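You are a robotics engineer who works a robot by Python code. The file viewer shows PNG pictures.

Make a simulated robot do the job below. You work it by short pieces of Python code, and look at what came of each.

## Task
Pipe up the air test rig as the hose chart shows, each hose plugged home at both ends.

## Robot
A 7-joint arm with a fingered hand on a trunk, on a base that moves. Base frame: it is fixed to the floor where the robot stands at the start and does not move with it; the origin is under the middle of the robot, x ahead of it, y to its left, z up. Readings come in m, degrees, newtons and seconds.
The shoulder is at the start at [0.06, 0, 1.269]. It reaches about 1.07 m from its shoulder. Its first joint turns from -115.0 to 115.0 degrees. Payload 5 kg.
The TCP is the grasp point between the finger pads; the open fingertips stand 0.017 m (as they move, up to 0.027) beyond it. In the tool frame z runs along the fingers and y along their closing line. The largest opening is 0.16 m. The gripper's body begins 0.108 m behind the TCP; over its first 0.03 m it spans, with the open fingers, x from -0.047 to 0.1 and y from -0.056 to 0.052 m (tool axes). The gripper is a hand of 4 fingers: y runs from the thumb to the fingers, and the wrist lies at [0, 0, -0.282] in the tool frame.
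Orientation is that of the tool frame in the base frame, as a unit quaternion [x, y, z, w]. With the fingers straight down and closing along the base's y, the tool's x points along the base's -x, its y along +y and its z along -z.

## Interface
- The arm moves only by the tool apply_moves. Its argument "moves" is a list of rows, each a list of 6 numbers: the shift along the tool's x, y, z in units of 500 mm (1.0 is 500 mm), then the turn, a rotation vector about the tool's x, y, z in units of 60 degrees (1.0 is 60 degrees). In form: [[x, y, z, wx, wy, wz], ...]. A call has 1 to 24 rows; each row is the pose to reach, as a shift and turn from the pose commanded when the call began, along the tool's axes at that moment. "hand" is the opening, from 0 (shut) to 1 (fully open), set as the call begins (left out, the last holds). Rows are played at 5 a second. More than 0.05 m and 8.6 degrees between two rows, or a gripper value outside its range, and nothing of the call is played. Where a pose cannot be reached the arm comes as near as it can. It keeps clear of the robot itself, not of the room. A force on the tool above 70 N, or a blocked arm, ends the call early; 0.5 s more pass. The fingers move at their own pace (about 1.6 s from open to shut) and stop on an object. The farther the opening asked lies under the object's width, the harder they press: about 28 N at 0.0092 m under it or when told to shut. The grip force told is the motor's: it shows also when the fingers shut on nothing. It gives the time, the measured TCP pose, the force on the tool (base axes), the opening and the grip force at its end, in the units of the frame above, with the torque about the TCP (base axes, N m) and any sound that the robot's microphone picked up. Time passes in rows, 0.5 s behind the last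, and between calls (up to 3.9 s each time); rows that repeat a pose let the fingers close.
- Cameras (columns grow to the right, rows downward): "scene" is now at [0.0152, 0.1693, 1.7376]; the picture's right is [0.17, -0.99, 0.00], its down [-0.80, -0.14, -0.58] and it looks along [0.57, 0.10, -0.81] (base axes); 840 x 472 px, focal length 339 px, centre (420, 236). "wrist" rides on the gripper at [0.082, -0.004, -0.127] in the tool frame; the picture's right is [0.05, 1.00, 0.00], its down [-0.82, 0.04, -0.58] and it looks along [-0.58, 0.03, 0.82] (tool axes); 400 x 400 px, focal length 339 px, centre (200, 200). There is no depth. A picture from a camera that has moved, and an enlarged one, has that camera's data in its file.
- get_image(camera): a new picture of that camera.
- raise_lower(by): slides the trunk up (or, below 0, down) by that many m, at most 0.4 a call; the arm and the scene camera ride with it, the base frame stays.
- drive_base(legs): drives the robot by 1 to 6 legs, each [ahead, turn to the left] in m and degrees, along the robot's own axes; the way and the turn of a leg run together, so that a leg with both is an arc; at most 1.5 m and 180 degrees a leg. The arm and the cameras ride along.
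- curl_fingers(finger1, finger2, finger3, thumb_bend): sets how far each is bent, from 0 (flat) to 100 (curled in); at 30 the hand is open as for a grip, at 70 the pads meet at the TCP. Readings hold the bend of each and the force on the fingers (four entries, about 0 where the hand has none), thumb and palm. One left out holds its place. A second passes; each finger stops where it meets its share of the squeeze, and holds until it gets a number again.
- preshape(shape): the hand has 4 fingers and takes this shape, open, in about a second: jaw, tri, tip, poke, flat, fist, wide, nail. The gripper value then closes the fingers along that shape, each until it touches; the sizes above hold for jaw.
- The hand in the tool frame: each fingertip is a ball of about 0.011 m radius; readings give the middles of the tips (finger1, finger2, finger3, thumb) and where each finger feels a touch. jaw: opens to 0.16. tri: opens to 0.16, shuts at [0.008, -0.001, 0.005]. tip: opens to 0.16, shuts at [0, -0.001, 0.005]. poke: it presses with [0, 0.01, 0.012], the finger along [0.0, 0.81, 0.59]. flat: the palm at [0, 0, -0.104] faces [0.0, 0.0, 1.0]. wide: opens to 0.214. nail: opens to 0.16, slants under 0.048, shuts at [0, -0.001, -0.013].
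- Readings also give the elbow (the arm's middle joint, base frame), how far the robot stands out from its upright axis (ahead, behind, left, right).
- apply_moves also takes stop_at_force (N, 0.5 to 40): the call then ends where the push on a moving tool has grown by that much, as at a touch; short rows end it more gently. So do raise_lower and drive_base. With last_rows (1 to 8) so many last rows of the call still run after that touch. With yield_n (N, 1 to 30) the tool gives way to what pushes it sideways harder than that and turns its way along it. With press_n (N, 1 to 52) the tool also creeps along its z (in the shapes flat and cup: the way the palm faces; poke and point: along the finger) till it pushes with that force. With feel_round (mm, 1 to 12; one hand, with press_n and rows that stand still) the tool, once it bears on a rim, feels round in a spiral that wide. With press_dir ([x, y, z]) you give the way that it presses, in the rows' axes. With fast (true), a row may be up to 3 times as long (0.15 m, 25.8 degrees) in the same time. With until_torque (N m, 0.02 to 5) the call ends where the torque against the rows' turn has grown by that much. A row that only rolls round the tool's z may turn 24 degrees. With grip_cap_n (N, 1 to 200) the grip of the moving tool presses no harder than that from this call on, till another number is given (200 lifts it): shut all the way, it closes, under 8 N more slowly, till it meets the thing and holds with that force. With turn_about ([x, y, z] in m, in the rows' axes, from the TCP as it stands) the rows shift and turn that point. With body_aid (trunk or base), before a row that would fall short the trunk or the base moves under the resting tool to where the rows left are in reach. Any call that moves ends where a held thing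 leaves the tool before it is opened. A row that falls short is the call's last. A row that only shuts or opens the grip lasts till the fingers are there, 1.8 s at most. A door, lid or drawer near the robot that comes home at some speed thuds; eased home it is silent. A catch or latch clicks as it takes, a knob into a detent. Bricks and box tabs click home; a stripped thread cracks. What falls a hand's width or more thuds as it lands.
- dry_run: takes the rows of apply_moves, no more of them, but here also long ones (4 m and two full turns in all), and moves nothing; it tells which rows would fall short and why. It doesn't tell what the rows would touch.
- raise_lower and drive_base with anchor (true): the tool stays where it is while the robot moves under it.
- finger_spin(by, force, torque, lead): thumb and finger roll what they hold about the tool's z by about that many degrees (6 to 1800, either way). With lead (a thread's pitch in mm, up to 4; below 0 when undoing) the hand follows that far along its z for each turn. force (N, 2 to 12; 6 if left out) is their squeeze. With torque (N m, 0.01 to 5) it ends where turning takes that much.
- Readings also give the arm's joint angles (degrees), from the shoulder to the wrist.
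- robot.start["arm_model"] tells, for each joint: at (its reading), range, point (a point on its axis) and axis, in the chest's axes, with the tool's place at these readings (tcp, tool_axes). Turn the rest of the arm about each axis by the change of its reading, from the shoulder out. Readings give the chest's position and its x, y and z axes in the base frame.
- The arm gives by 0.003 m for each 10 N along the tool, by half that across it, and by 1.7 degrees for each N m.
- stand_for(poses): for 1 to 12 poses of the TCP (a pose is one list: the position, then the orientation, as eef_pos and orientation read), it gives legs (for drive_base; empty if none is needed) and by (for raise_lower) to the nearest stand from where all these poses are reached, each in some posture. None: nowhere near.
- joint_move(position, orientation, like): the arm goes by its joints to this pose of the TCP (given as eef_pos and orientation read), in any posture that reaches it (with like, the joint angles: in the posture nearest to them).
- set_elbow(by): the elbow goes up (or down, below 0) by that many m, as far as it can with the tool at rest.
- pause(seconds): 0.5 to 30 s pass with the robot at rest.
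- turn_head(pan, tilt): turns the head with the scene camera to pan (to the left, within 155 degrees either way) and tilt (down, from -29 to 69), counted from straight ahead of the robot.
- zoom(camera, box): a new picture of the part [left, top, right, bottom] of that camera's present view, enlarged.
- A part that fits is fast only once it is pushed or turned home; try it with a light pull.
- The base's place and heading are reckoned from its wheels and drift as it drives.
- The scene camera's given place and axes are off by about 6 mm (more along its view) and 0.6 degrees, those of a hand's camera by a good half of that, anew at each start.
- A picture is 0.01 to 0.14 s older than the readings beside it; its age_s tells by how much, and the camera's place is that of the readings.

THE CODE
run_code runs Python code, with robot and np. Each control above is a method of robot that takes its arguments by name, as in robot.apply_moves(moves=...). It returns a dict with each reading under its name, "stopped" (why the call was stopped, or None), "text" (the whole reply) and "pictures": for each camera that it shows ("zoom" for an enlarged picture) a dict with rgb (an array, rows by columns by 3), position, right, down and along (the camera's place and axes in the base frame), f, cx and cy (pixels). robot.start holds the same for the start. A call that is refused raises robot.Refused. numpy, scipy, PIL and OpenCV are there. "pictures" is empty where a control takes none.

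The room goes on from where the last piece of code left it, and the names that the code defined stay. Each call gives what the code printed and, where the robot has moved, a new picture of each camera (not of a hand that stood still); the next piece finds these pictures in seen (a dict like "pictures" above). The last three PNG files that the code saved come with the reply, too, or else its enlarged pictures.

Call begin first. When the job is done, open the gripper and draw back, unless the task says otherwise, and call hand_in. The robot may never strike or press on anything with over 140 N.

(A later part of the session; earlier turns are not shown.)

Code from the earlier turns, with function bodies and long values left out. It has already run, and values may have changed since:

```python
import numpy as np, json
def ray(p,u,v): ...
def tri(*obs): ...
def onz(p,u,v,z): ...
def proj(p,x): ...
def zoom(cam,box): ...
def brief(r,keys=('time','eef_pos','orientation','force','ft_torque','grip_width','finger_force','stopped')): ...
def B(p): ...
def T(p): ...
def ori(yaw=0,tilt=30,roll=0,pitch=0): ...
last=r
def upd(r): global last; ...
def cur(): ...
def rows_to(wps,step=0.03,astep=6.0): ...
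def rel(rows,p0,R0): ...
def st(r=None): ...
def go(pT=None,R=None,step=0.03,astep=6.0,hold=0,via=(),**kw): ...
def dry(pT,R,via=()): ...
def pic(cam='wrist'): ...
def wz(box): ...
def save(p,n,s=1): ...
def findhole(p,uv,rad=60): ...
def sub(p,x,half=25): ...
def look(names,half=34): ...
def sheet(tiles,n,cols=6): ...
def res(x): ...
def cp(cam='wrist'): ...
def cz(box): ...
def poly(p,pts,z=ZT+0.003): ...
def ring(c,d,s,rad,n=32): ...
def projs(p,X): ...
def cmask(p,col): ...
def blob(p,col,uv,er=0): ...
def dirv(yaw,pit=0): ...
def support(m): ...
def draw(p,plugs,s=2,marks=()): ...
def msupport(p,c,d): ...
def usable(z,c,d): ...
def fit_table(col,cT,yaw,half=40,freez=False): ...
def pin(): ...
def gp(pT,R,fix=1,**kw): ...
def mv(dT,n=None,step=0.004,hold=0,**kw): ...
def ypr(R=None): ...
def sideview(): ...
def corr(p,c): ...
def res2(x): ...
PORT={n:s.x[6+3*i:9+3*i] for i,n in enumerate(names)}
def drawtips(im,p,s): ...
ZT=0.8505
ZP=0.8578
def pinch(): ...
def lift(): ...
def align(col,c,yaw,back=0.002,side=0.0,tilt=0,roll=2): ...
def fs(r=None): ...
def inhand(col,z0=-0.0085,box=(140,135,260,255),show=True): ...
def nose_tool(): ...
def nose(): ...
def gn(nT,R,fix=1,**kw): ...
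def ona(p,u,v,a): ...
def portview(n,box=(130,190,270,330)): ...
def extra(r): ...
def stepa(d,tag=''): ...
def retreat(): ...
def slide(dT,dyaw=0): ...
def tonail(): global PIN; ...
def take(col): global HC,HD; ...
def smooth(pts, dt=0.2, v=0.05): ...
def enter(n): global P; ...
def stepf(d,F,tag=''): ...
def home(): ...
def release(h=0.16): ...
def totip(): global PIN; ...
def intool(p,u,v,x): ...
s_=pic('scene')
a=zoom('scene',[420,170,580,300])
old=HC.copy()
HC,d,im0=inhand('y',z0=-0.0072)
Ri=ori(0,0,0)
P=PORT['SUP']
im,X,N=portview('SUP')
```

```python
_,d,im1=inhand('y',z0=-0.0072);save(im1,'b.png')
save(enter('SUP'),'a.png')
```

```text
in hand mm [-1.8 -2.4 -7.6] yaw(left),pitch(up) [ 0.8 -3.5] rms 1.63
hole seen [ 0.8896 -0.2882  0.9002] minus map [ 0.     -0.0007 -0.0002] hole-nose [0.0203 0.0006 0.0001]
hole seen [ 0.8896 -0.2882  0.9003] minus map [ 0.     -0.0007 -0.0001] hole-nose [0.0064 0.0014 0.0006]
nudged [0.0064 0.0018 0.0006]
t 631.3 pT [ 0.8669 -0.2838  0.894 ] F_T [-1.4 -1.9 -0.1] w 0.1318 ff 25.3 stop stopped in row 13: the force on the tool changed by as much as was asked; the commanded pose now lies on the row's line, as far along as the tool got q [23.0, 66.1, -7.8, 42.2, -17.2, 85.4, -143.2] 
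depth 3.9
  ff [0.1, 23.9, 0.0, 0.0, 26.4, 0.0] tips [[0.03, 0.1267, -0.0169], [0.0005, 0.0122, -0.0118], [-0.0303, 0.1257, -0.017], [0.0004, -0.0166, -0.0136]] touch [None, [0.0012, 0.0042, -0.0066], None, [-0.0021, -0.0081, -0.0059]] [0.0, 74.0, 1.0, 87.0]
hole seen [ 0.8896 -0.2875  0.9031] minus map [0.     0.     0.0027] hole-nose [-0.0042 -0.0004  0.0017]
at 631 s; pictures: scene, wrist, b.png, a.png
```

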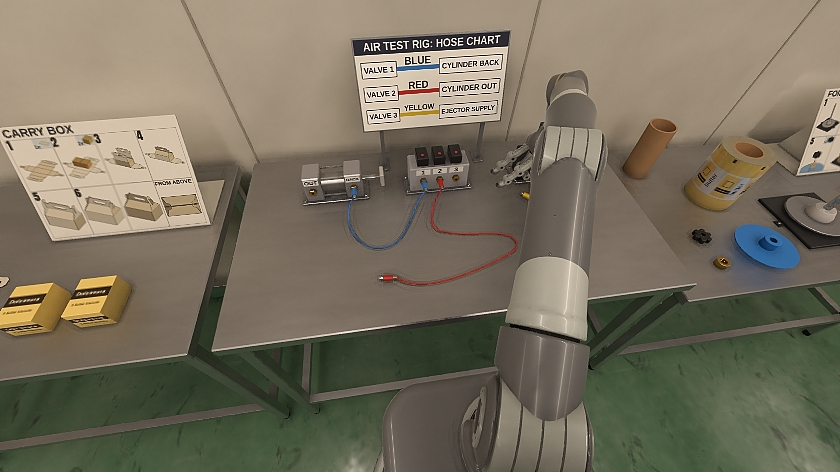

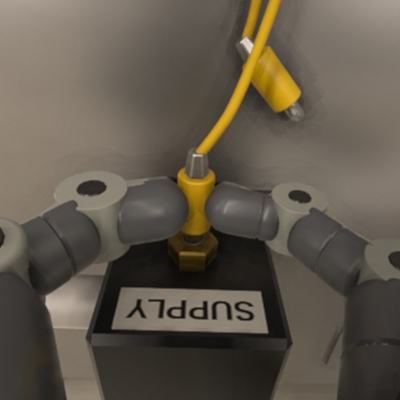

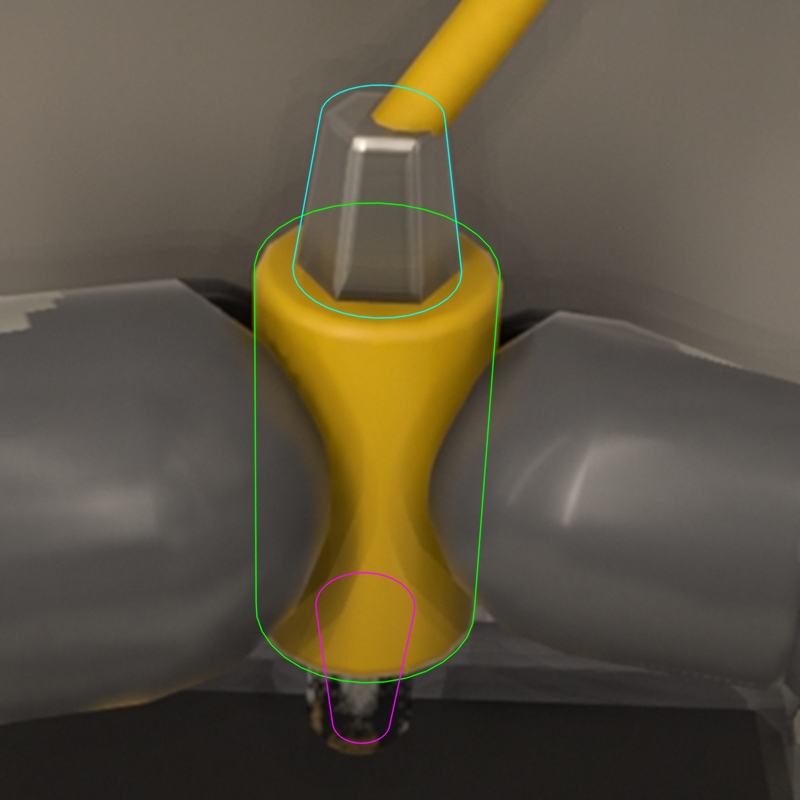

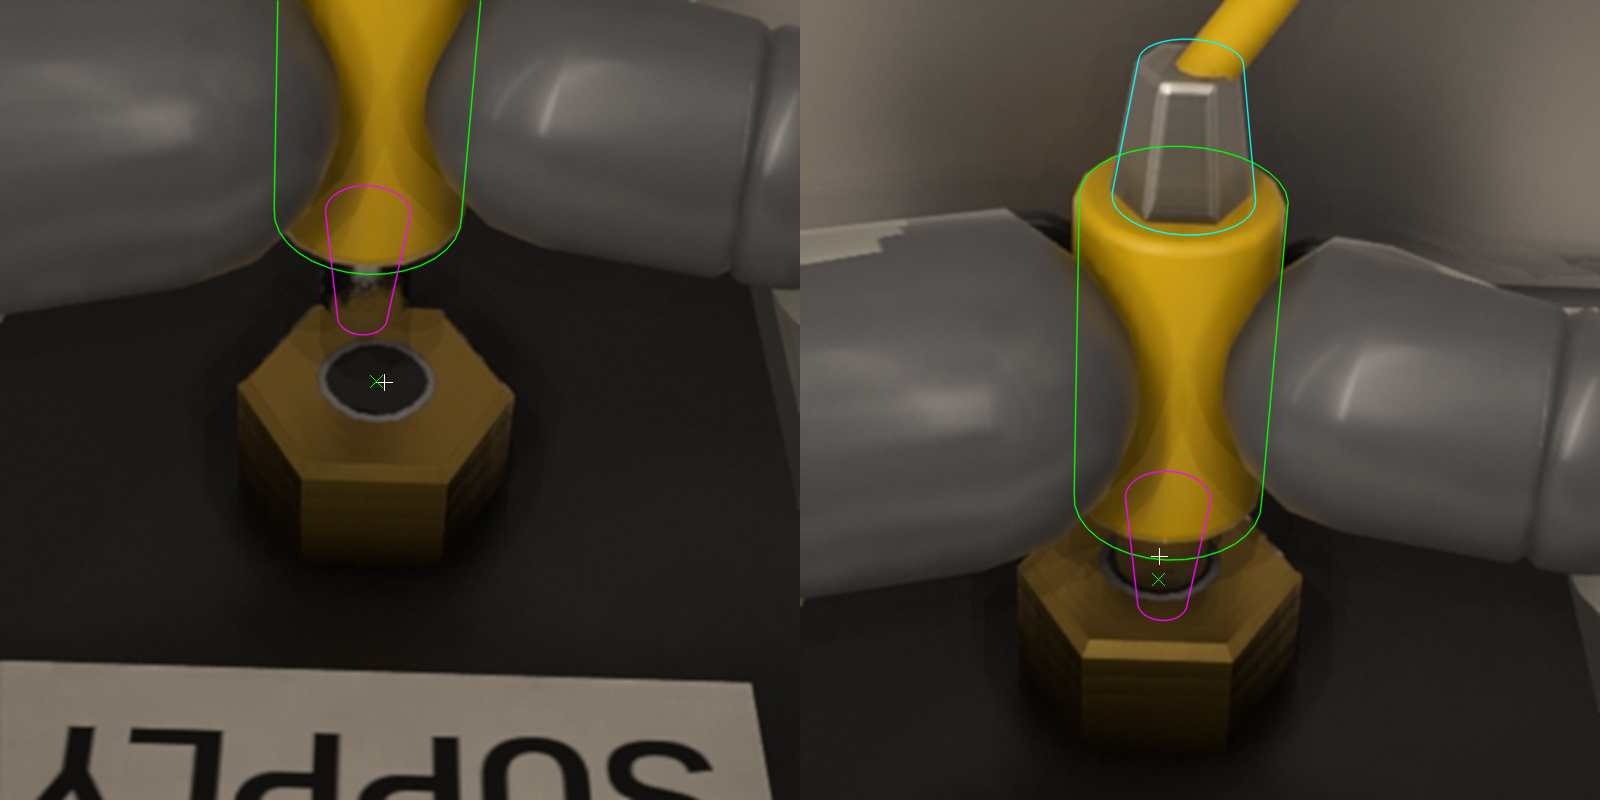

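```python
ok=home()
im,_,_=portview('SUP',(130,140,270,280));save(im,'a.png');fs()
```

```text
push depth 3.9 [-3.9 -1.6  1.7] [0.0, 24.7, 0.0, 0.0, 25.7, 0.0] []
push depth 5.1 [-5.3 -2.6  1.3] [0.0, 24.4, 0.0, 0.1, 26.1, 0.0] []
push depth 6.4 [-4.6 -1.4  1.2] [0.1, 24.5, 0.0, 0.0, 25.7, 0.1] []
push depth 6.6 [-8.   0.2  1.1] [0.1, 24.9, 0.0, 0.0, 24.8, 0.1] []
push depth 7.1 [-9.8  0.3  1.2] [0.0, 25.0, 0.0, 0.0, 24.5, 0.0] []
push depth 8.2 [-11.4   0.8   0.4] [0.0, 25.0, 0.0, 0.0, 24.3, 0.1] []
push depth 8.5 [-13.1   1.9   1.2] [0.1, 25.5, 0.0, 0.0, 24.2, 0.0] []
push depth 9.8 [-14.7   2.6   1.8] [0.1, 26.3, 0.0, 0.1, 24.3, 0.0] []
push depth 9.8 [-13.9   0.9  -0. ] [0.0, 25.7, 0.1, 0.0, 24.9, 0.0] []
push depth 10.5 [-12.7   0.5   0.2] [0.0, 25.1, 0.1, 0.1, 25.5, 0.0] []
push depth 10.5 [-11.3  -0.4   0.2] [0.0, 25.2, 0.1, 0.0, 25.5, 0.0] []
push depth 13.0 [-12.3   1.4  -0.4] [0.0, 25.3, 0.0, 0.0, 24.4, 0.0] ['heard: snap']
seat depth 13.5 [-14.    0.6  -0.5] [0.0, 25.3, 0.0, 0.1, 24.8, 0.0] []
seat depth 13.6 [-17.6   1.2   0.3] [0.0, 25.6, 0.0, 0.0, 24.8, 0.1] []
back depth 13.5 [-14.7   1.3   0. ] [0.2, 25.8, 0.0, 0.1, 24.6, 0.1] []
back depth 13.5 [-7.6 -0.3 -0.9] [0.0, 25.1, 0.1, 0.0, 25.3, 0.1] []
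back depth 13.3 [-1.2 -2.6 -1.3] [0.0, 24.2, 0.0, 0.0, 26.8, 0.1] []
back depth 13.2 [ 2.  -1.9 -1.6] [0.0, 23.8, 0.1, 0.0, 26.5, 0.0] []
back depth 13.0 [ 7.6 -3.7 -0.4] [0.0, 23.5, 0.0, 0.0, 27.4, 0.0] []
ease depth 13.0 [ 2.4  0.2 -0.3] [0.0, 24.3, 0.1, 0.0, 25.5, 0.0] []
no hole; map-nose [-0.0132  0.0005 -0.0017]
  ff [0.0, 24.3, 0.1, 0.0, 25.5, 0.0] tips [[0.03, 0.1267, -0.0169], [0.0005, 0.0122, -0.0118], [-0.0303, 0.1257, -0.017], [0.0004, -0.0166, -0.0136]] touch [None, [0.0002, 0.005, -0.005], None, [-0.0019, -0.0078, -0.0067]] [0.0, 74.0, 1.0, 59.0]
at 645 s; pictures: scene, wrist, a.png
```

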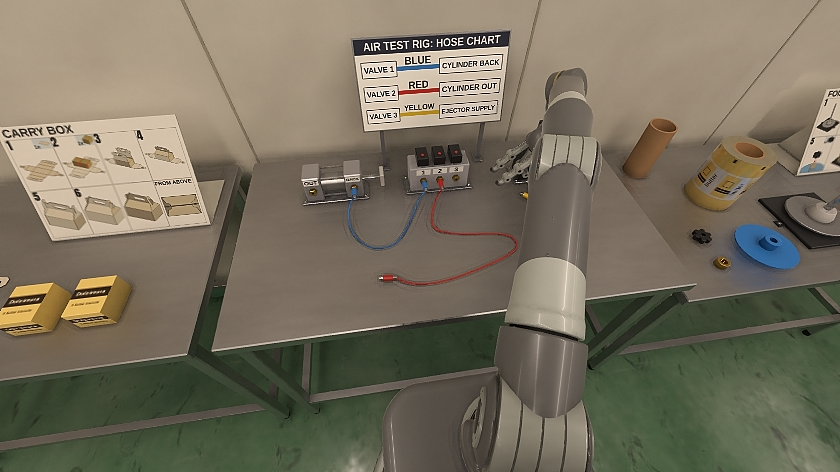

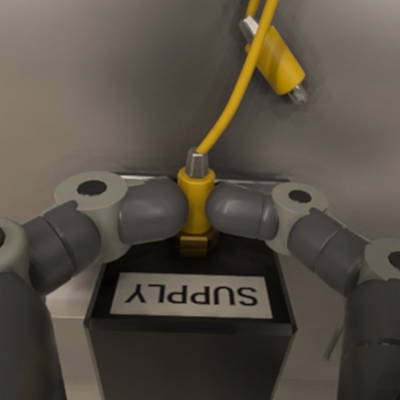

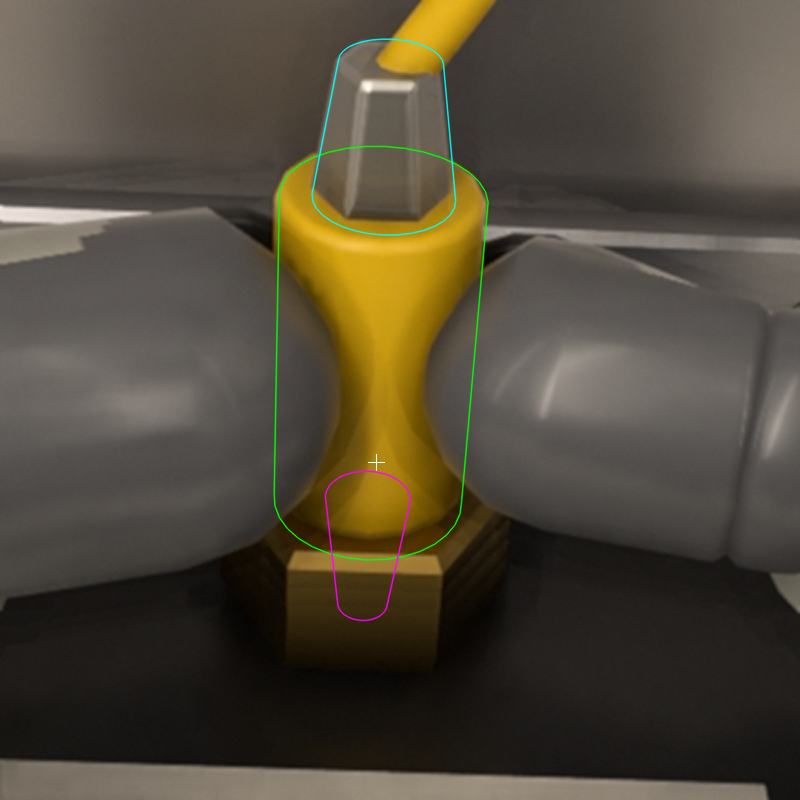

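```python
a=release(0.16)
go([0.76,-0.25,0.99],ori(0,5,0),step=0.02,hold=3,hand=0.3);st()
p=cp();save(np.hstack([a['rgb'],p['rgb']]),'a.png',2)
```

```text
t 647.4 pT [ 0.8748 -0.2859  0.8945] F_T [0.7 0.1 0.2] w 0.0252 ff 0.0 stop None q [23.1, 68.8, -8.1, 36.8, -18.6, 89.3, -144.4] 
  ff [0.0, 0.0, 0.0, 0.1, 0.0, 0.0] tips [[0.0298, 0.1256, -0.0152], [-0.0003, 0.0234, -0.0111], [-0.0303, 0.1248, -0.015], [0.0001, -0.0257, -0.0145]] touch None [0.0, 69.0, 1.0, 54.0]
t 649.6 pT [ 0.8647 -0.285   0.9383] F_T [-0.9 -0.6 -0.4] w 0.0252 ff 0.1 stop None q [23.0, 63.3, -8.2, 41.0, -19.5, 90.9, -145.5] 
t 651.7 pT [ 0.7584 -0.2505  0.9908] F_T [-0.7 -0.1 -0.1] w 0.0489 ff 0.1 stop None q [24.6, 36.0, -5.5, 83.5, -11.2, 66.0, -140.6]
at 652 s; pictures: scene, wrist, a.png
```

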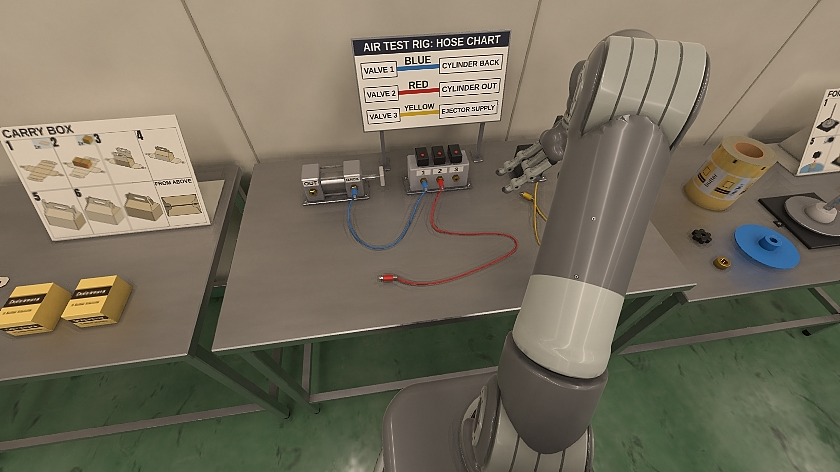

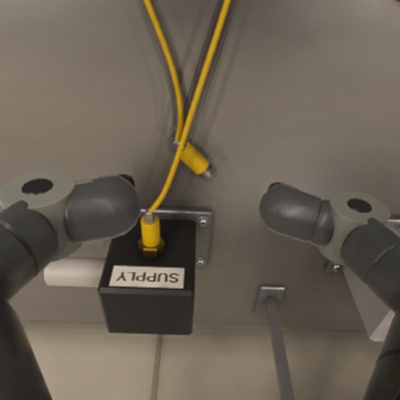

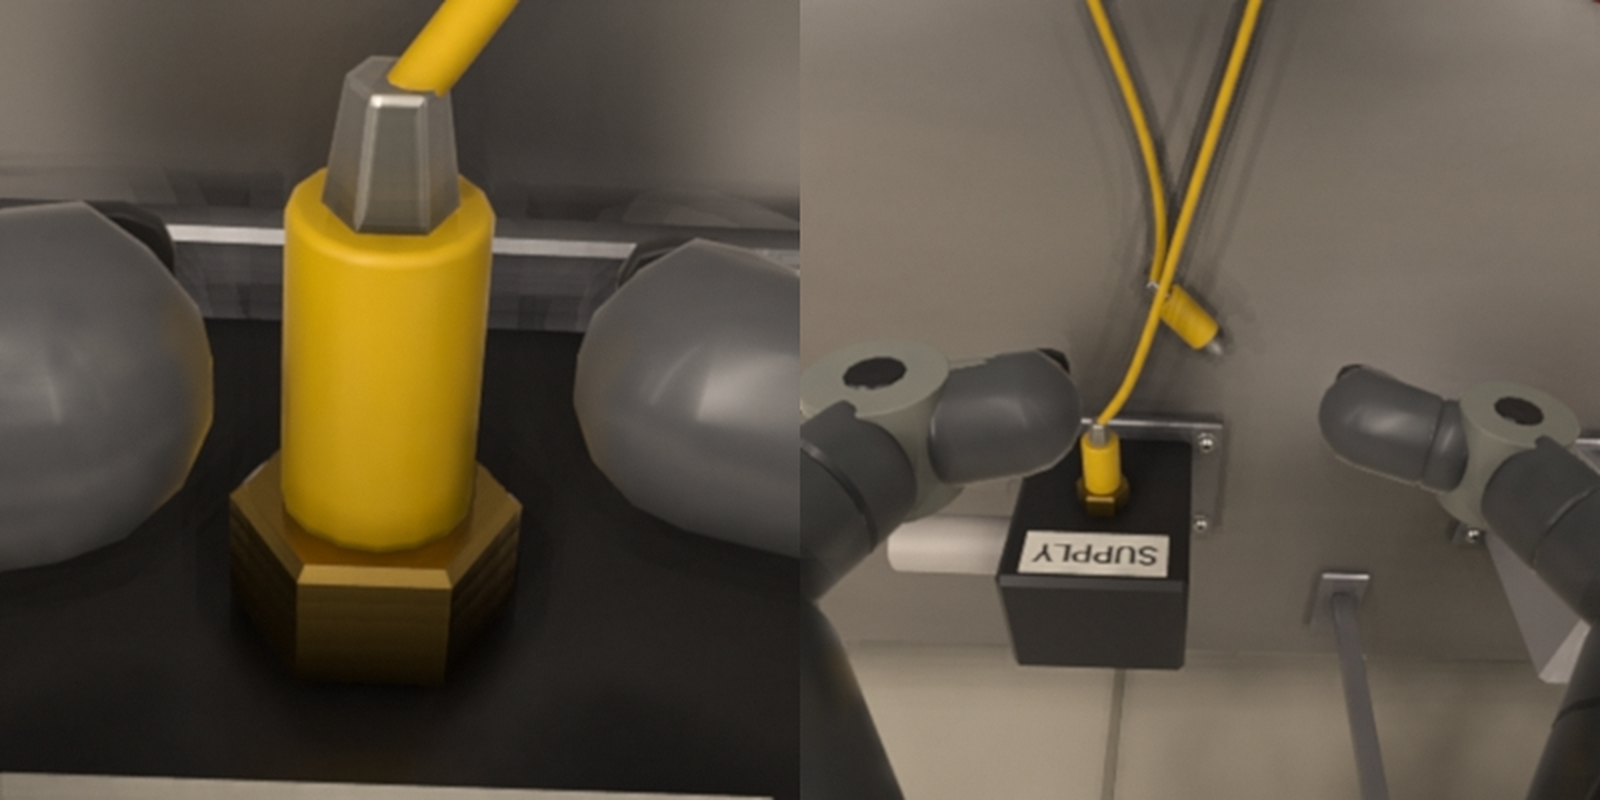

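```python
go([0.66,0.0,1.0],ori(30,5,0),step=0.03,hand=0.15)
dry([0.59,0.2,0.92],ori(75,0,1.5))
go([0.59,0.2,0.92],ori(75,0,1.5),step=0.03,hold=4);st();print(last['elbow'])
p=cp();save(p,'a.png',2)
```

```text
every row is in reach
fingertips at the last pose, as now bent (base frame): [[0.347, 0.371, 0.934], [0.437, 0.415, 0.935], [0.332, 0.429, 0.938], [0.483, 0.423, 0.935]]
t 656.6 pT [0.5889 0.1995 0.92  ] F_T [-0.   0.2 -0.5] w 0.0236 ff 0.1 stop None q [-4.5, 20.3, 17.7, 123.2, -19.8, 45.3, -149.6] 
[0.2927, 0.2101, 1.4875]
at 657 s; pictures: scene, wrist, a.png
```

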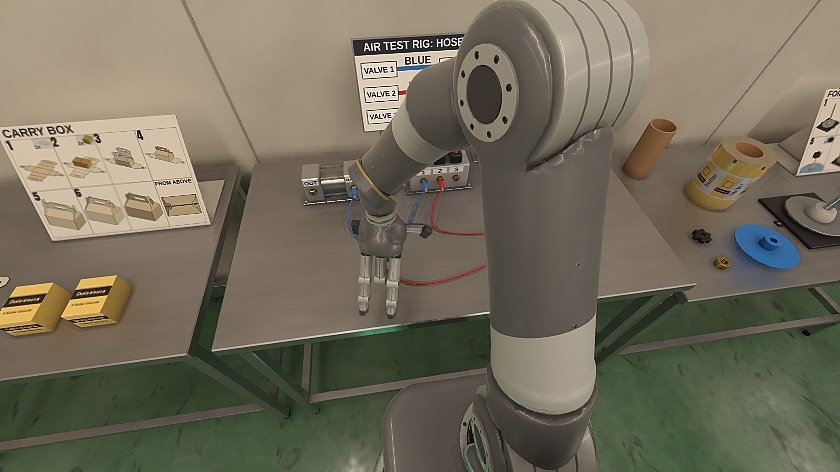

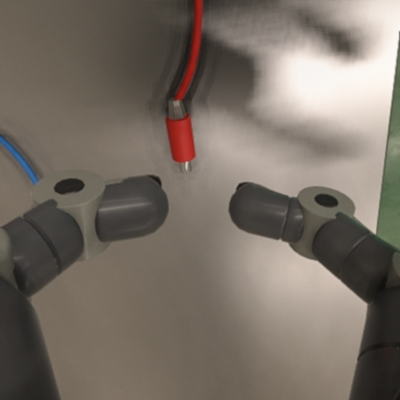

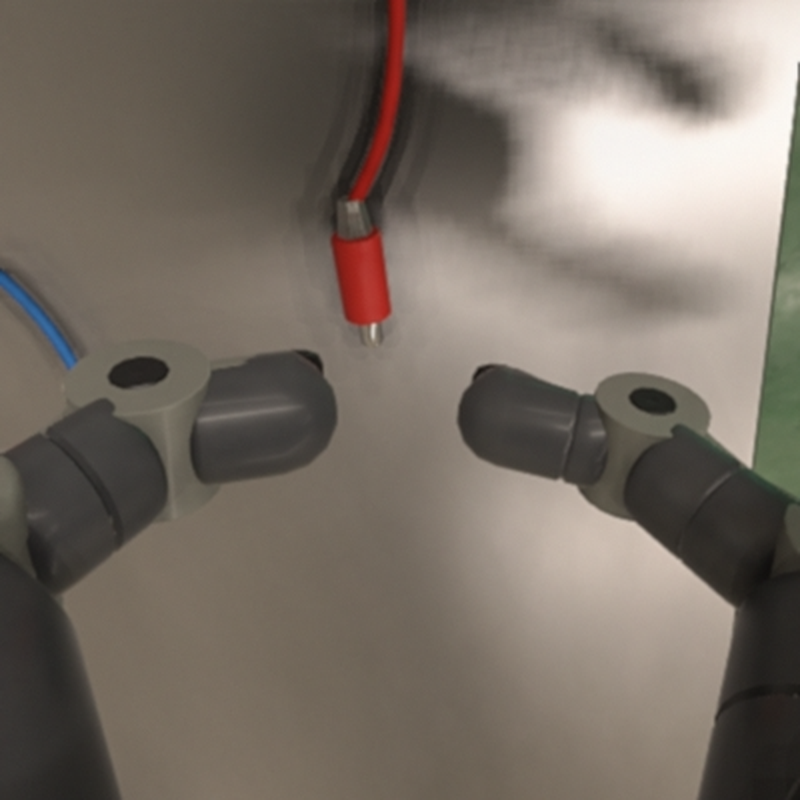

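```python
c=T(onz(p,181,139,ZP));print(c,'edge',T(onz(p,390,130,ZT)))
c,yaw,g=align('r',c,83,back=0.003,roll=1.5)
save(g,'b.png',1.5)
if abs(pin()[2]-0.8624)<0.0025: save(take('r'),'a.png')
```

```text
[0.5997 0.2026 0.8578] edge [0.4734 0.2278 0.8505]
plug [0.5995 0.2017 0.8578] yaw 84.8 rms px 0.67
plug [0.5993 0.2017 0.8578] yaw 84.9 rms px 0.51
corr [ 0.0002  0.0013 -0.0359] [84.6 -0.1  1.5]
t 663.1 pT [0.5986 0.1977 0.8491] F_T [-0.1 -0.2  2.4] w 0.0237 ff 0.0 stop stopped in row 17: the force on the tool changed by as much as was asked; the commanded pose now lies on the row's line, as far along as the tool got q [-5.5, 30.2, 16.6, 122.3, -24.2, 35.6, -150.6] 
[0.5996 0.1976 0.8619] [0.0, 0.1, 0.0, 0.0, 1.4, 0.0]
[0.5995 0.1976 0.8619] [0.0, 0.1, 0.0, 0.0, 2.7, 0.0]
t 666.9 pT [0.5959 0.1998 0.8526] F_T [-1.4  0.3  4.9] w 0.0095 ff 5.1 stop None q [-4.6, 30.5, 17.5, 121.6, -23.8, 37.8, -152.3] 
  ff [3.6, 3.8, 3.2, 0.1, 3.7, 0.0] tips [[0.0302, 0.1077, -0.002], [0.0004, 0.0134, -0.0124], [-0.03, 0.1083, -0.0023], [-0.0005, -0.0193, -0.0141]] touch [[0.0299, 0.107, 0.007], [-0.0006, 0.0048, -0.0106], [-0.03, 0.1069, 0.0071], [0.0001, -0.0094, -0.0105]] [16.0, 73.0, 16.0, 57.0]
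t 668.1 pT [0.5973 0.1972 0.8782] F_T [0.6 0.5 0.1] w 0.0095 ff 5.0 stop None q [-3.7, 26.5, 18.5, 122.4, -23.6, 40.0, -153.3] 
  ff [0.0, 3.8, 0.1, 0.0, 3.8, 0.0] tips [[0.0296, 0.1021, 0.0016], [0.0004, 0.0134, -0.0124], [-0.0308, 0.1003, 0.0012], [-0.0005, -0.0193, -0.0141]] touch [None, [-0.0006, 0.0047, -0.0097], None, [-0.0001, -0.0087, -0.0104]] [21.0, 73.0, 23.0, 57.0]
t 669.9 pT [0.5971 0.1974 0.8782] F_T [-0.2 -0.  -0.1] w 0.0081 ff 12.1 stop None q [-3.7, 26.5, 18.5, 122.3, -23.6, 40.0, -153.3] 
t 671.6 pT [0.5971 0.1974 0.8782] F_T [ 0.  -0.2 -0.2] w 0.0063 ff 27.8 stop None q [-3.7, 26.5, 18.5, 122.3, -23.6, 40.0, -153.3] 
  ff [0.0, 22.9, 0.0, 0.1, 22.8, 0.0] tips [[0.0303, 0.0951, 0.0039], [-0.0001, 0.0125, -0.0117], [-0.0302, 0.0955, 0.0047], [-0.0003, -0.017, -0.0142]] touch [None, [-0.0001, 0.0049, -0.0103], None, [-0.001, -0.0083, -0.0112]] [27.0, 74.0, 27.0, 58.0]
  ff [0.0, 23.0, 0.0, 0.1, 22.9, 0.0] tips [[0.0304, 0.1262, -0.0165], [-0.0001, 0.0125, -0.0117], [-0.0296, 0.1273, -0.0171], [-0.0003, -0.017, -0.0142]] touch [None, [0.0003, 0.0054, -0.0102], None, [0.0006, -0.0092, -0.0113]] [0.0, 74.0, 0.0, 58.0]
in hand mm [-2.6 -2.2 -8.4] yaw(left),pitch(up) [ 0.8 -2. ] rms 0.53
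at 674 s; pictures: scene, wrist, b.png, a.png
```

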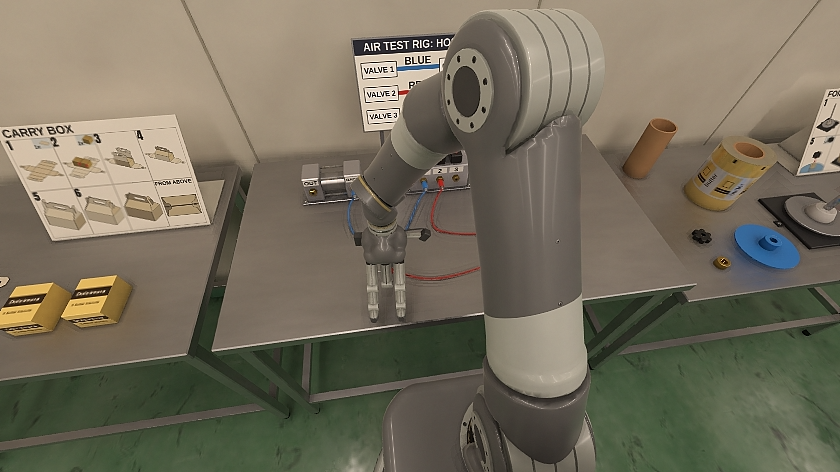

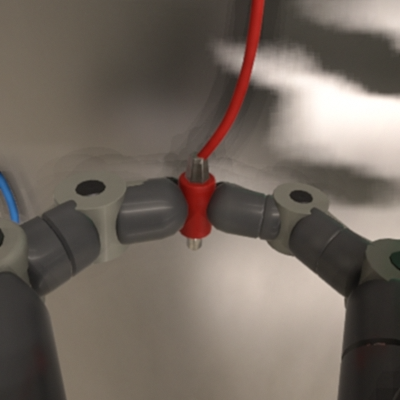

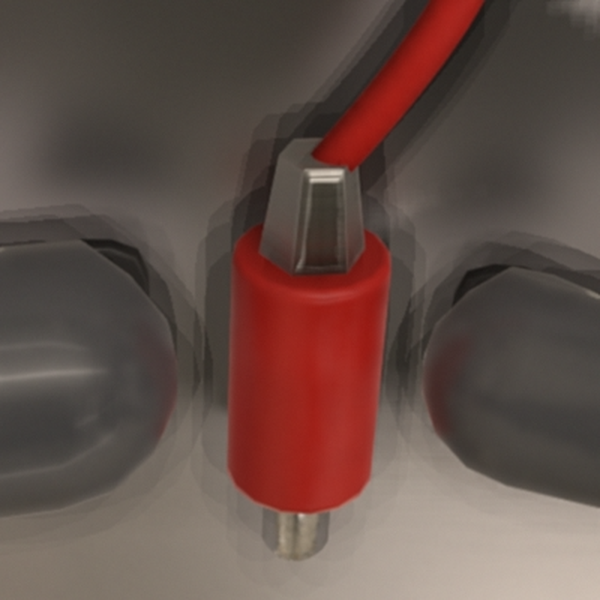

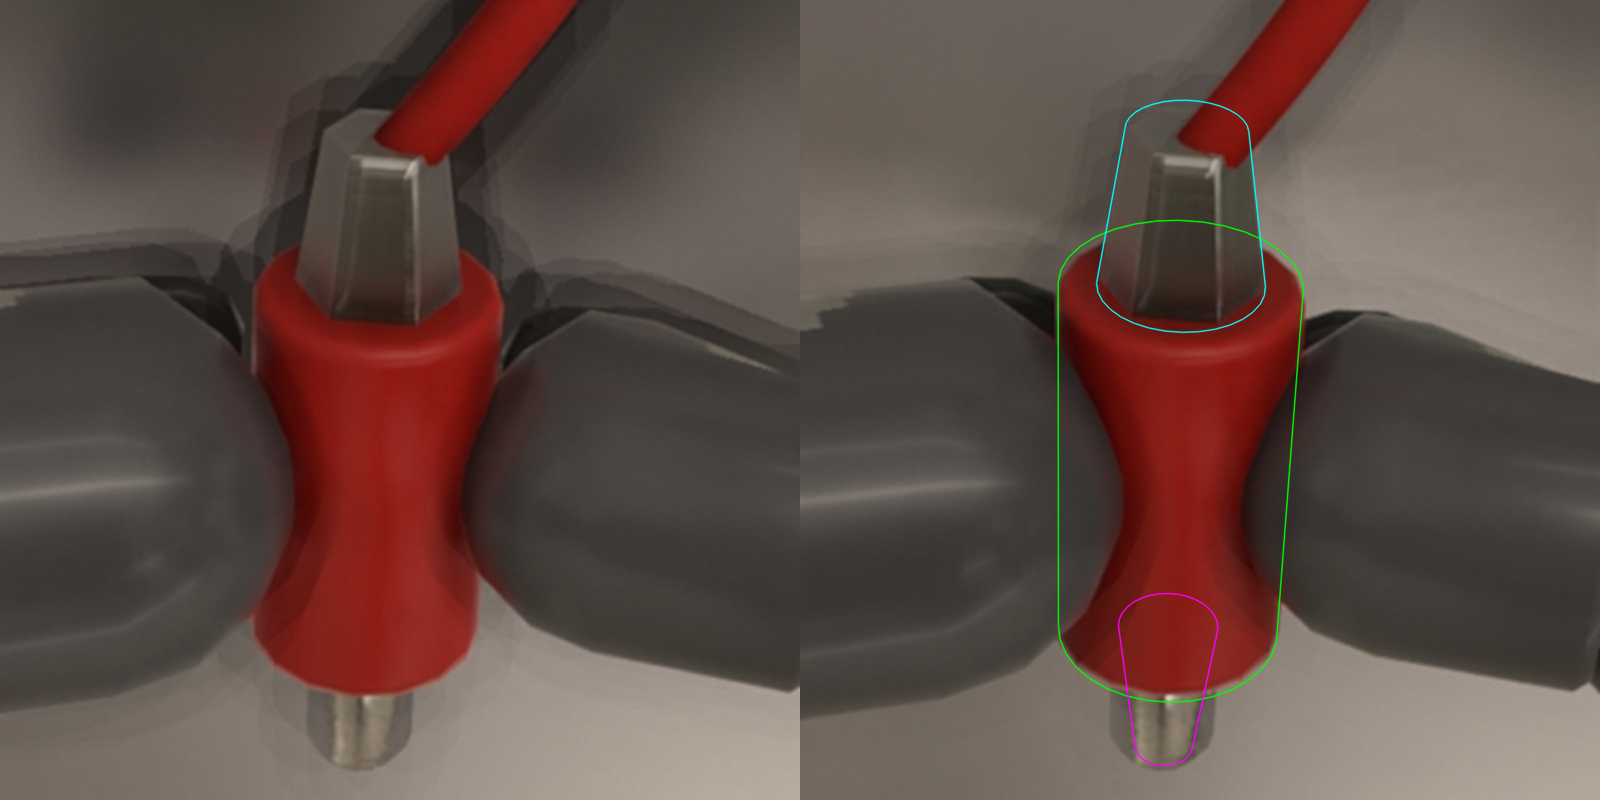

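```python
gn([0.61,0.36,0.91],ori(65,0,0),step=0.005,astep=3,fix=0,stop_at_force=3.5);st()
gn([0.70,0.42,0.915],ori(25,0,0),step=0.005,astep=3,fix=0,stop_at_force=3.5);st()
a=pic('scene')
Ri=ori(0,0,10);P=PORT['OUT']
dry(P+[0.016,0,0]-T(Ri@nose_tool()),Ri)
gn(P+[-0.08,0.01,0.015],Ri,step=0.005,astep=3,fix=0,hold=3,stop_at_force=3.5);st();fs()
save(a,'a.png')
```

```text
t 680.3 pT [0.5958 0.3369 0.9012] F_T [0.2 0.5 0.1] w 0.1317 ff 22.6 stop None q [-22.7, 29.4, 15.7, 111.5, -24.5, 47.3, -121.8] 
t 685.1 pT [0.675  0.4123 0.9069] F_T [-0.3  0.1 -0.8] w 0.1316 ff 22.8 stop None q [-33.2, 40.6, 5.1, 88.8, -19.8, 59.3, -91.7] 
every row is in reach
fingertips at the last pose, as now bent (base frame): [[0.567, 0.814, 0.931], [0.64, 0.723, 0.907], [0.622, 0.838, 0.933], [0.651, 0.697, 0.904]]
t 690.5 pT [0.7817 0.4045 0.9085] F_T [-0.1 -0.1 -0.1] w 0.1317 ff 22.6 stop None q [-24.9, 48.8, 4.5, 73.9, -10.0, 61.5, -82.7] 
  ff [0.0, 22.9, 0.1, 0.0, 22.8, 0.0] tips [[0.0304, 0.1262, -0.0165], [-0.0001, 0.0125, -0.0117], [-0.0296, 0.1273, -0.0171], [-0.0003, -0.017, -0.0142]] touch [None, [0.0001, 0.0052, -0.0105], None, [0.0005, -0.0101, -0.0113]] [0.0, 74.0, 0.0, 58.0]
at 691 s; pictures: scene, wrist, a.png
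```

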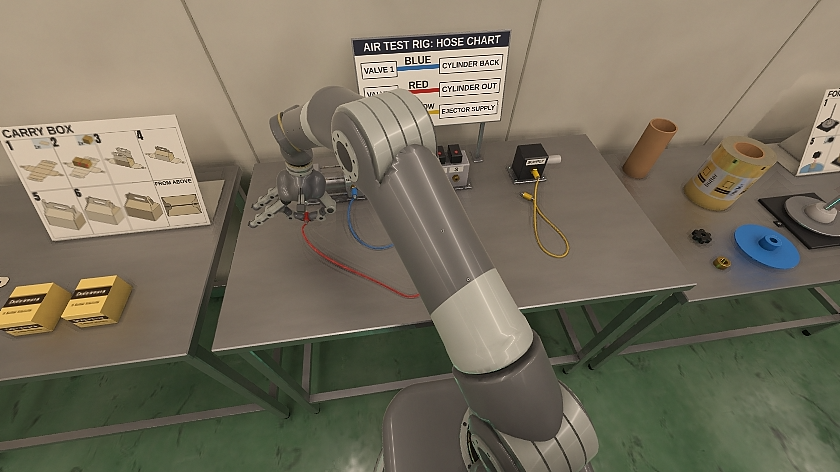

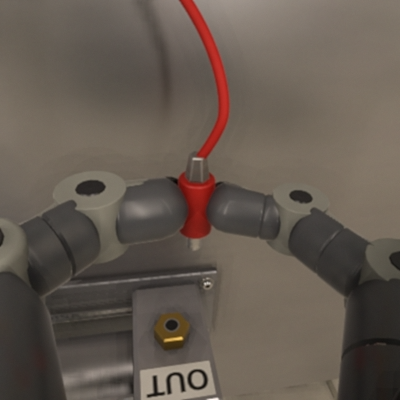

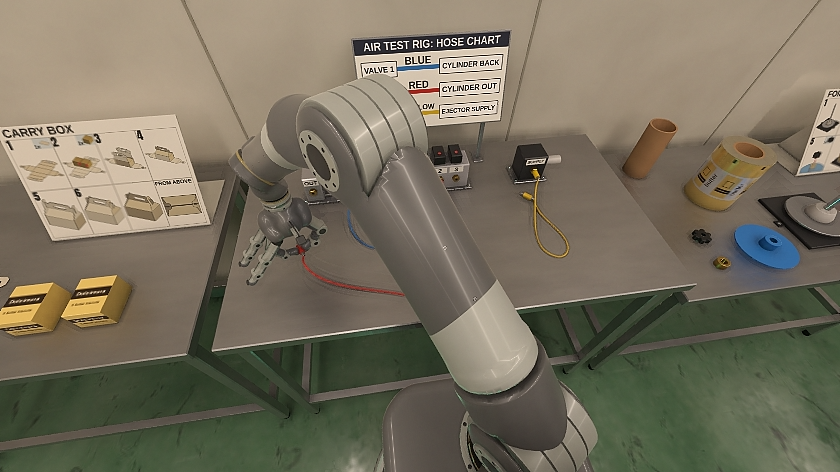

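```python
HC,d,im0=inhand('r')
gn(P+[-0.02,0,0],Ri,step=0.006,hold=3,fix=2);st();print(nose(),ypr());fs()
save(enter('OUT'),'a.png')
```

```text
in hand mm [-2.3 -2.3 -8.6] yaw(left),pitch(up) [ 0.5 -2.6] rms 1.09
t 693.4 pT [0.8406 0.3953 0.8925] F_T [ 0.2  0.3 -0.3] w 0.1317 ff 22.7 stop None q [-22.8, 58.4, 4.1, 58.0, -12.8, 70.2, -87.2] 
[0.8674 0.3914 0.9005] [-0.4 -0.2  9.9]
  ff [0.0, 22.8, 0.0, 0.0, 22.8, 0.0] tips [[0.0304, 0.1262, -0.0165], [-0.0001, 0.0125, -0.0117], [-0.0296, 0.1273, -0.0171], [-0.0003, -0.017, -0.0142]] touch [None, [0.0004, 0.0045, -0.0099], None, [-0.0006, -0.0082, -0.0108]] [0.0, 74.0, 0.0, 58.0]
hole seen [0.8881 0.3911 0.9021] minus map [ 0.     -0.001   0.0017] hole-nose [ 0.0204 -0.      0.0017]
hole seen [0.8881 0.3919 0.9018] minus map [ 0.     -0.0002  0.0014] hole-nose [ 0.0062 -0.0005  0.0007]
t 698.5 pT [0.8677 0.3956 0.8926] F_T [ 1.   0.  -0.5] w 0.1308 ff 23.1 stop stopped in row 16: the force on the tool changed by as much as was asked; the commanded pose now lies on the row's line, as far along as the tool got q [-22.5, 63.5, 3.6, 47.7, -15.0, 76.6, -89.8] 
depth 6.4
  ff [0.1, 23.6, 0.0, 0.0, 22.4, 0.0] tips [[0.0304, 0.1262, -0.0165], [-0.0001, 0.0125, -0.0117], [-0.0296, 0.1273, -0.0171], [0.0001, -0.0165, -0.015]] touch [None, [-0.0003, 0.0048, -0.008], None, [-0.0006, -0.0079, -0.0101]] [0.0, 74.0, 0.0, 87.0]
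hole seen [0.8881 0.3915 0.9041] minus map [ 0.     -0.0006  0.0037] hole-nose [-0.0071 -0.0002  0.0033]
at 699 s; pictures: scene, wrist, a.png
```

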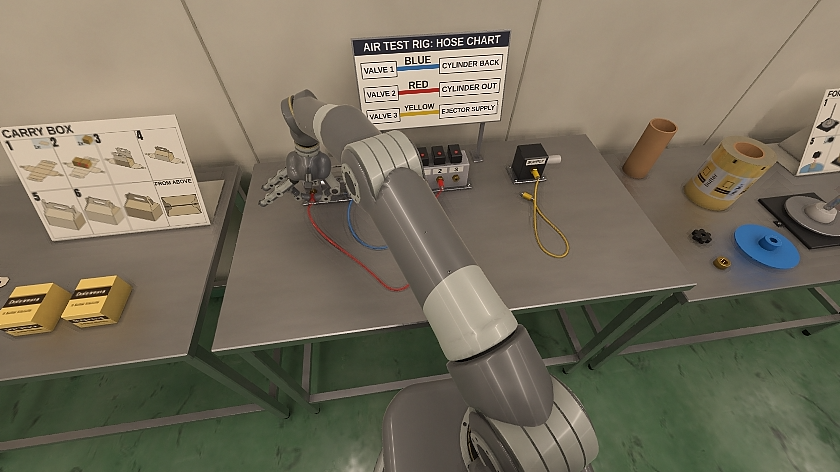

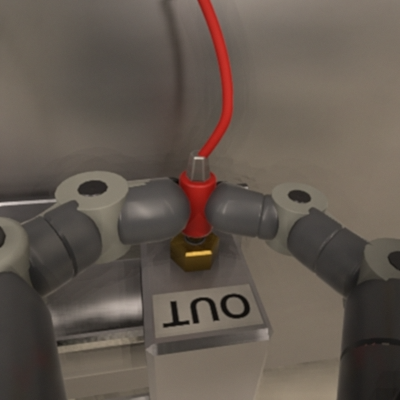

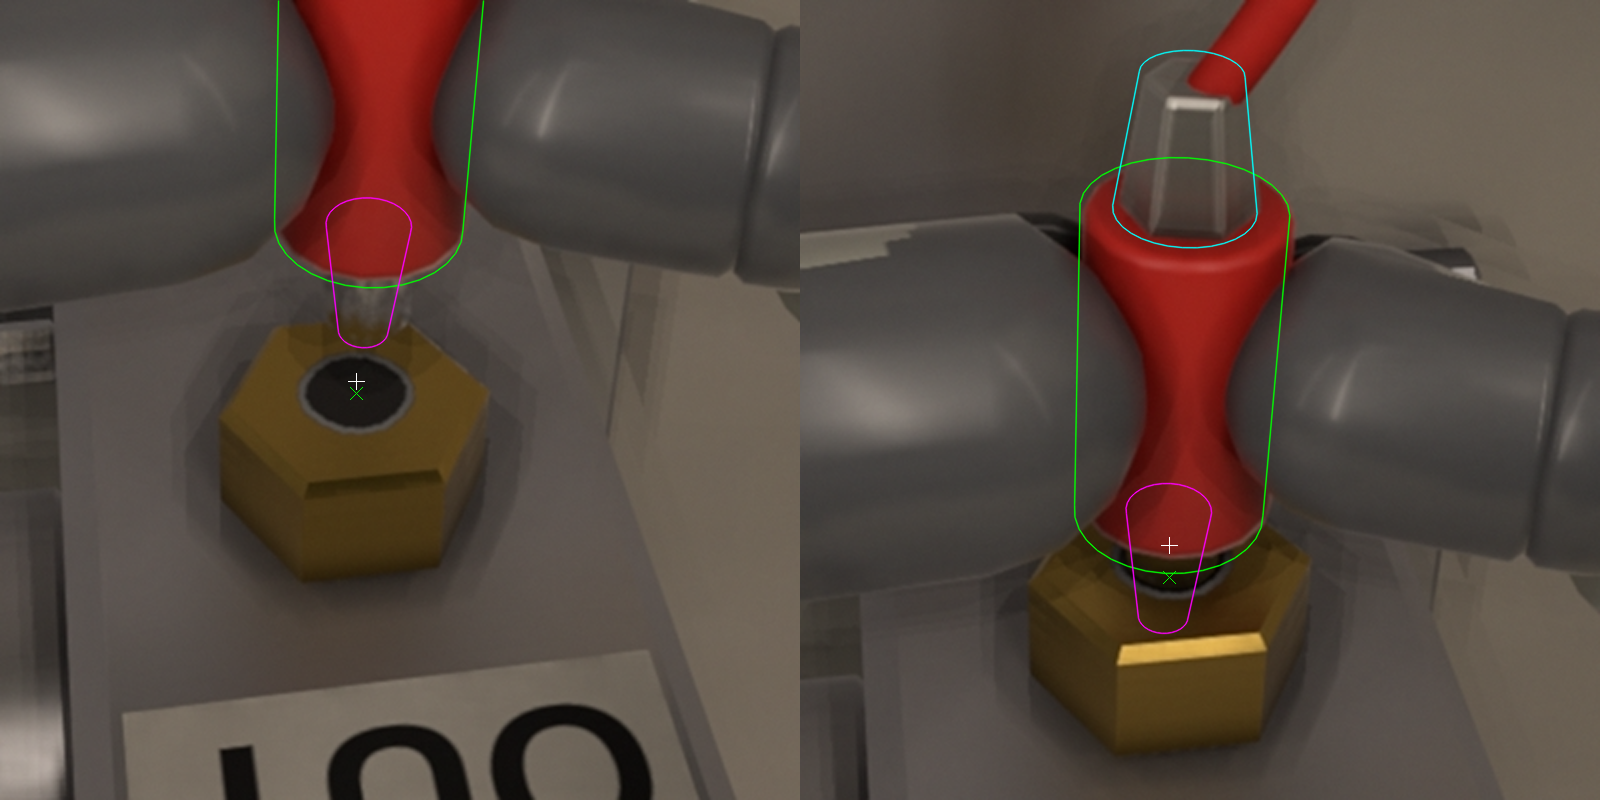

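```python
ok=home()
if ok:
    a=release(0.16);save(a,'a.png',1.5)
    go([0.76,0.40,1.0],ori(0,5,0),step=0.02,hold=2)
    save(zoom('scene',[480,130,620,270]),'b.png',1.3)
else:
    im,_,_=portview('OUT',(130,140,270,280));save(im,'a.png');fs()
```

```text
push depth 6.4 [ 2.7 -0.5  0.3] [0.0, 23.5, 0.1, 0.0, 22.6, 0.1] []
push depth 6.3 [ 2.3 -0.8  0.5] [0.0, 23.6, 0.2, 0.0, 22.7, 0.1] []
push depth 6.5 [-2.6 -1.2 -1. ] [0.0, 23.3, 0.0, 0.0, 23.0, 0.0] []
push depth 6.9 [-5.6 -2.1  0.7] [0.1, 23.3, 0.0, 0.0, 23.8, 0.1] []
push depth 8.5 [-7.1 -1.9  0.5] [0.0, 23.5, 0.1, 0.1, 24.1, 0.1] []
push depth 8.6 [-7.9 -2.6  0.9] [0.1, 23.4, 0.1, 0.0, 24.2, 0.0] []
push depth 9.1 [-8.9 -2.7  1.4] [0.0, 23.8, 0.1, 0.1, 24.7, 0.1] []
push depth 8.8 [-10.8  -1.5   1.9] [0.0, 24.1, 0.0, 0.0, 24.2, 0.0] []
push depth 9.9 [-13.5  -1.9   1.9] [0.0, 24.2, 0.0, 0.0, 24.1, 0.0] []
push depth 10.3 [-14.6  -1.5   2.3] [0.0, 24.1, 0.1, 0.0, 24.3, 0.1] []
push depth 13.2 [-12.3  -1.7  -0.3] [0.0, 24.3, 0.1, 0.0, 23.1, 0.0] []
push depth 14.4 [-11.9  -0.3  -2. ] [0.1, 24.4, 0.1, 0.1, 21.6, 0.1] ['heard: snap']
seat depth 14.4 [-11.2   0.4  -1.4] [0.0, 24.6, 0.0, 0.0, 21.6, 0.0] []
seat depth 14.9 [-13.6  -0.9   0.4] [0.1, 23.7, 0.1, 0.0, 23.2, 0.0] []
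back depth 14.8 [-6.9  0.6  0.7] [0.0, 24.5, 0.1, 0.0, 22.1, 0.0] []
back depth 14.7 [-3.7  1.8 -1. ] [0.0, 24.9, 0.0, 0.1, 21.4, 0.0] []
back depth 14.6 [-1.1  2.3  0.3] [0.0, 25.8, 0.0, 0.0, 21.5, 0.0] []
back depth 14.4 [1.9 3.4 0.2] [0.0, 26.1, 0.0, 0.0, 21.3, 0.1] []
back depth 14.4 [3.9 2.7 0.4] [0.0, 26.1, 0.1, 0.1, 22.0, 0.0] []
back depth 14.2 [ 5.6  0.4 -1.1] [0.0, 25.5, 0.0, 0.0, 22.5, 0.0] []
ease depth 14.3 [ 3.7  0.5 -0.8] [0.0, 25.3, 0.0, 0.0, 23.1, 0.0] []
ease depth 14.2 [4.  1.8 0.5] [0.0, 25.6, 0.1, 0.0, 22.2, 0.1] []
ease depth 14.4 [ 0.2 -0.1 -1.6] [0.0, 25.6, 0.1, 0.0, 22.6, 0.0] []
t 717.2 pT [0.8755 0.3953 0.8944] F_T [-0.5  0.2 -0.1] w 0.0263 ff 0.1 stop None q [-22.3, 65.2, 3.4, 44.2, -15.8, 78.9, -90.7] 
  ff [0.0, 0.0, 0.1, 0.0, 0.0, 0.0] tips [[0.0299, 0.123, -0.0132], [-0.0004, 0.0238, -0.0112], [-0.0295, 0.1248, -0.0148], [-0.0004, -0.0259, -0.0138]] touch None [2.0, 69.0, 0.0, 54.0]
t 719.6 pT [0.8653 0.3865 0.9391] F_T [-0.  -0.1  0.9] w 0.0263 ff 0.1 stop None q [-21.9, 59.2, 3.6, 49.3, -16.2, 80.1, -91.0]
at 722 s; pictures: scene, wrist, a.png, b.png
```

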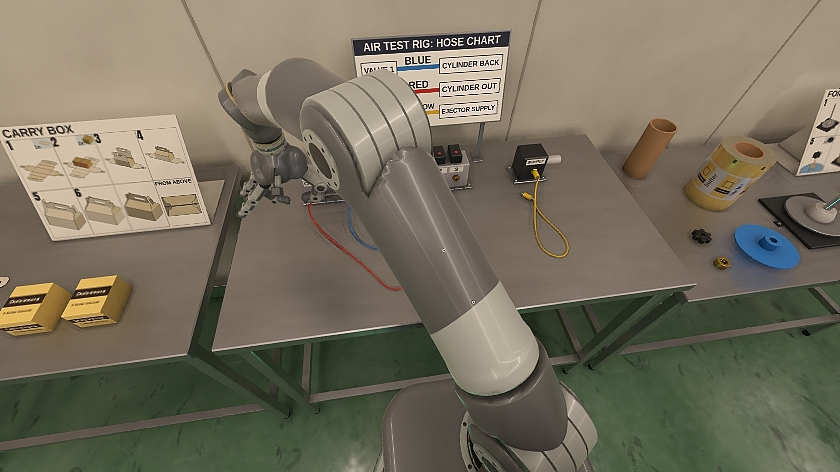

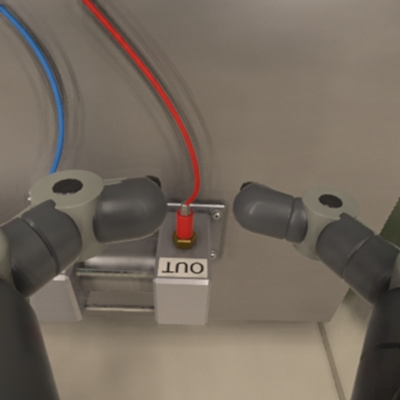

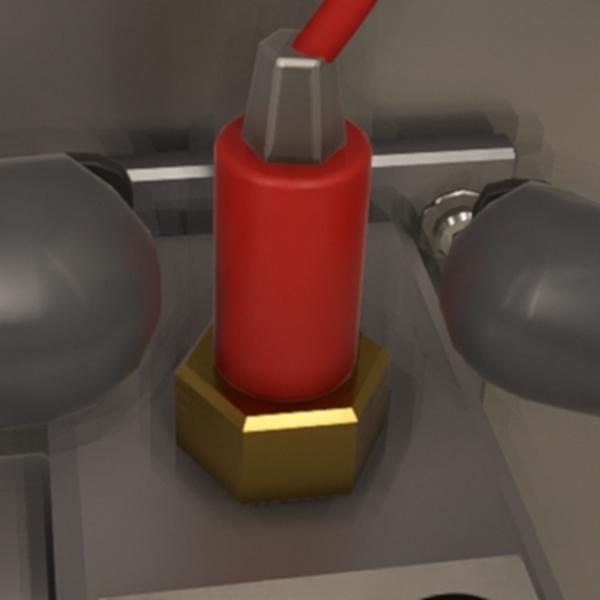

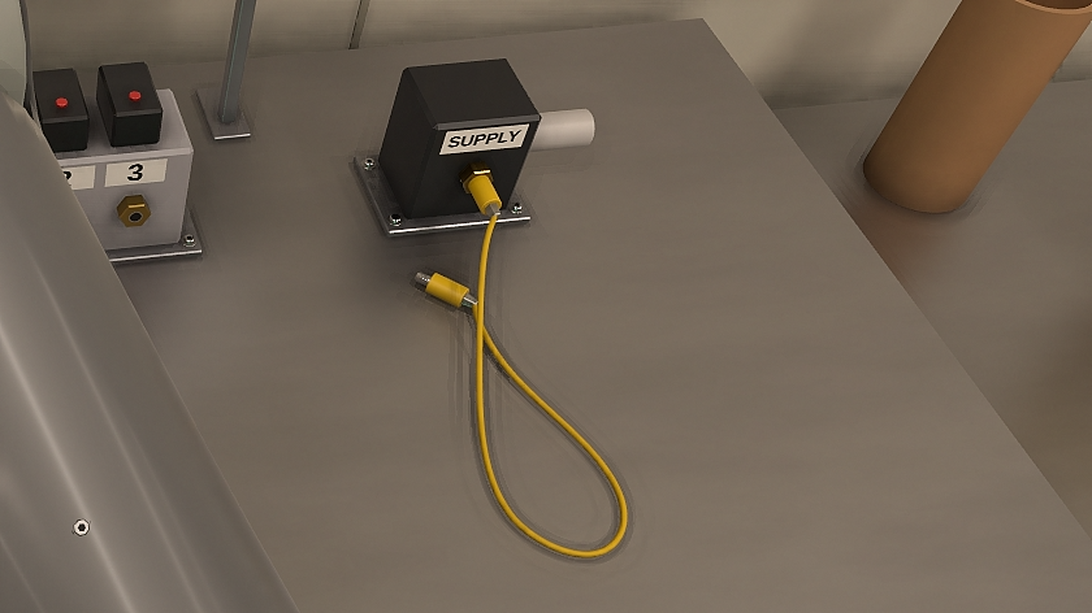

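```python
go([0.76,-0.15,1.0],ori(20,5,0),step=0.03)
totip()
dry([0.81,-0.25,0.87],ori(62,0,-1))
gp([0.80,-0.235,0.93],ori(55,0,-1),hold=4,fix=0,hand=0.155);st();print(last['elbow'])
p=cp();save(p,'a.png',2)
```

```text
every row is in reach
fingertips at the last pose, as now bent (base frame): [[0.715, 0.076, 0.878], [0.82, 0.098, 0.86], [0.72, 0.136, 0.878], [0.864, 0.095, 0.863]]
t 734.7 pT [ 0.7974 -0.236   0.9316] F_T [-0.  -0.2  0.2] w 0.0244 ff 0.0 stop None q [45.4, 51.8, 35.8, 73.4, -52.0, 75.1, -172.8] 
[0.463, 0.0191, 1.3549]
at 735 s; pictures: scene, wrist, a.png
```

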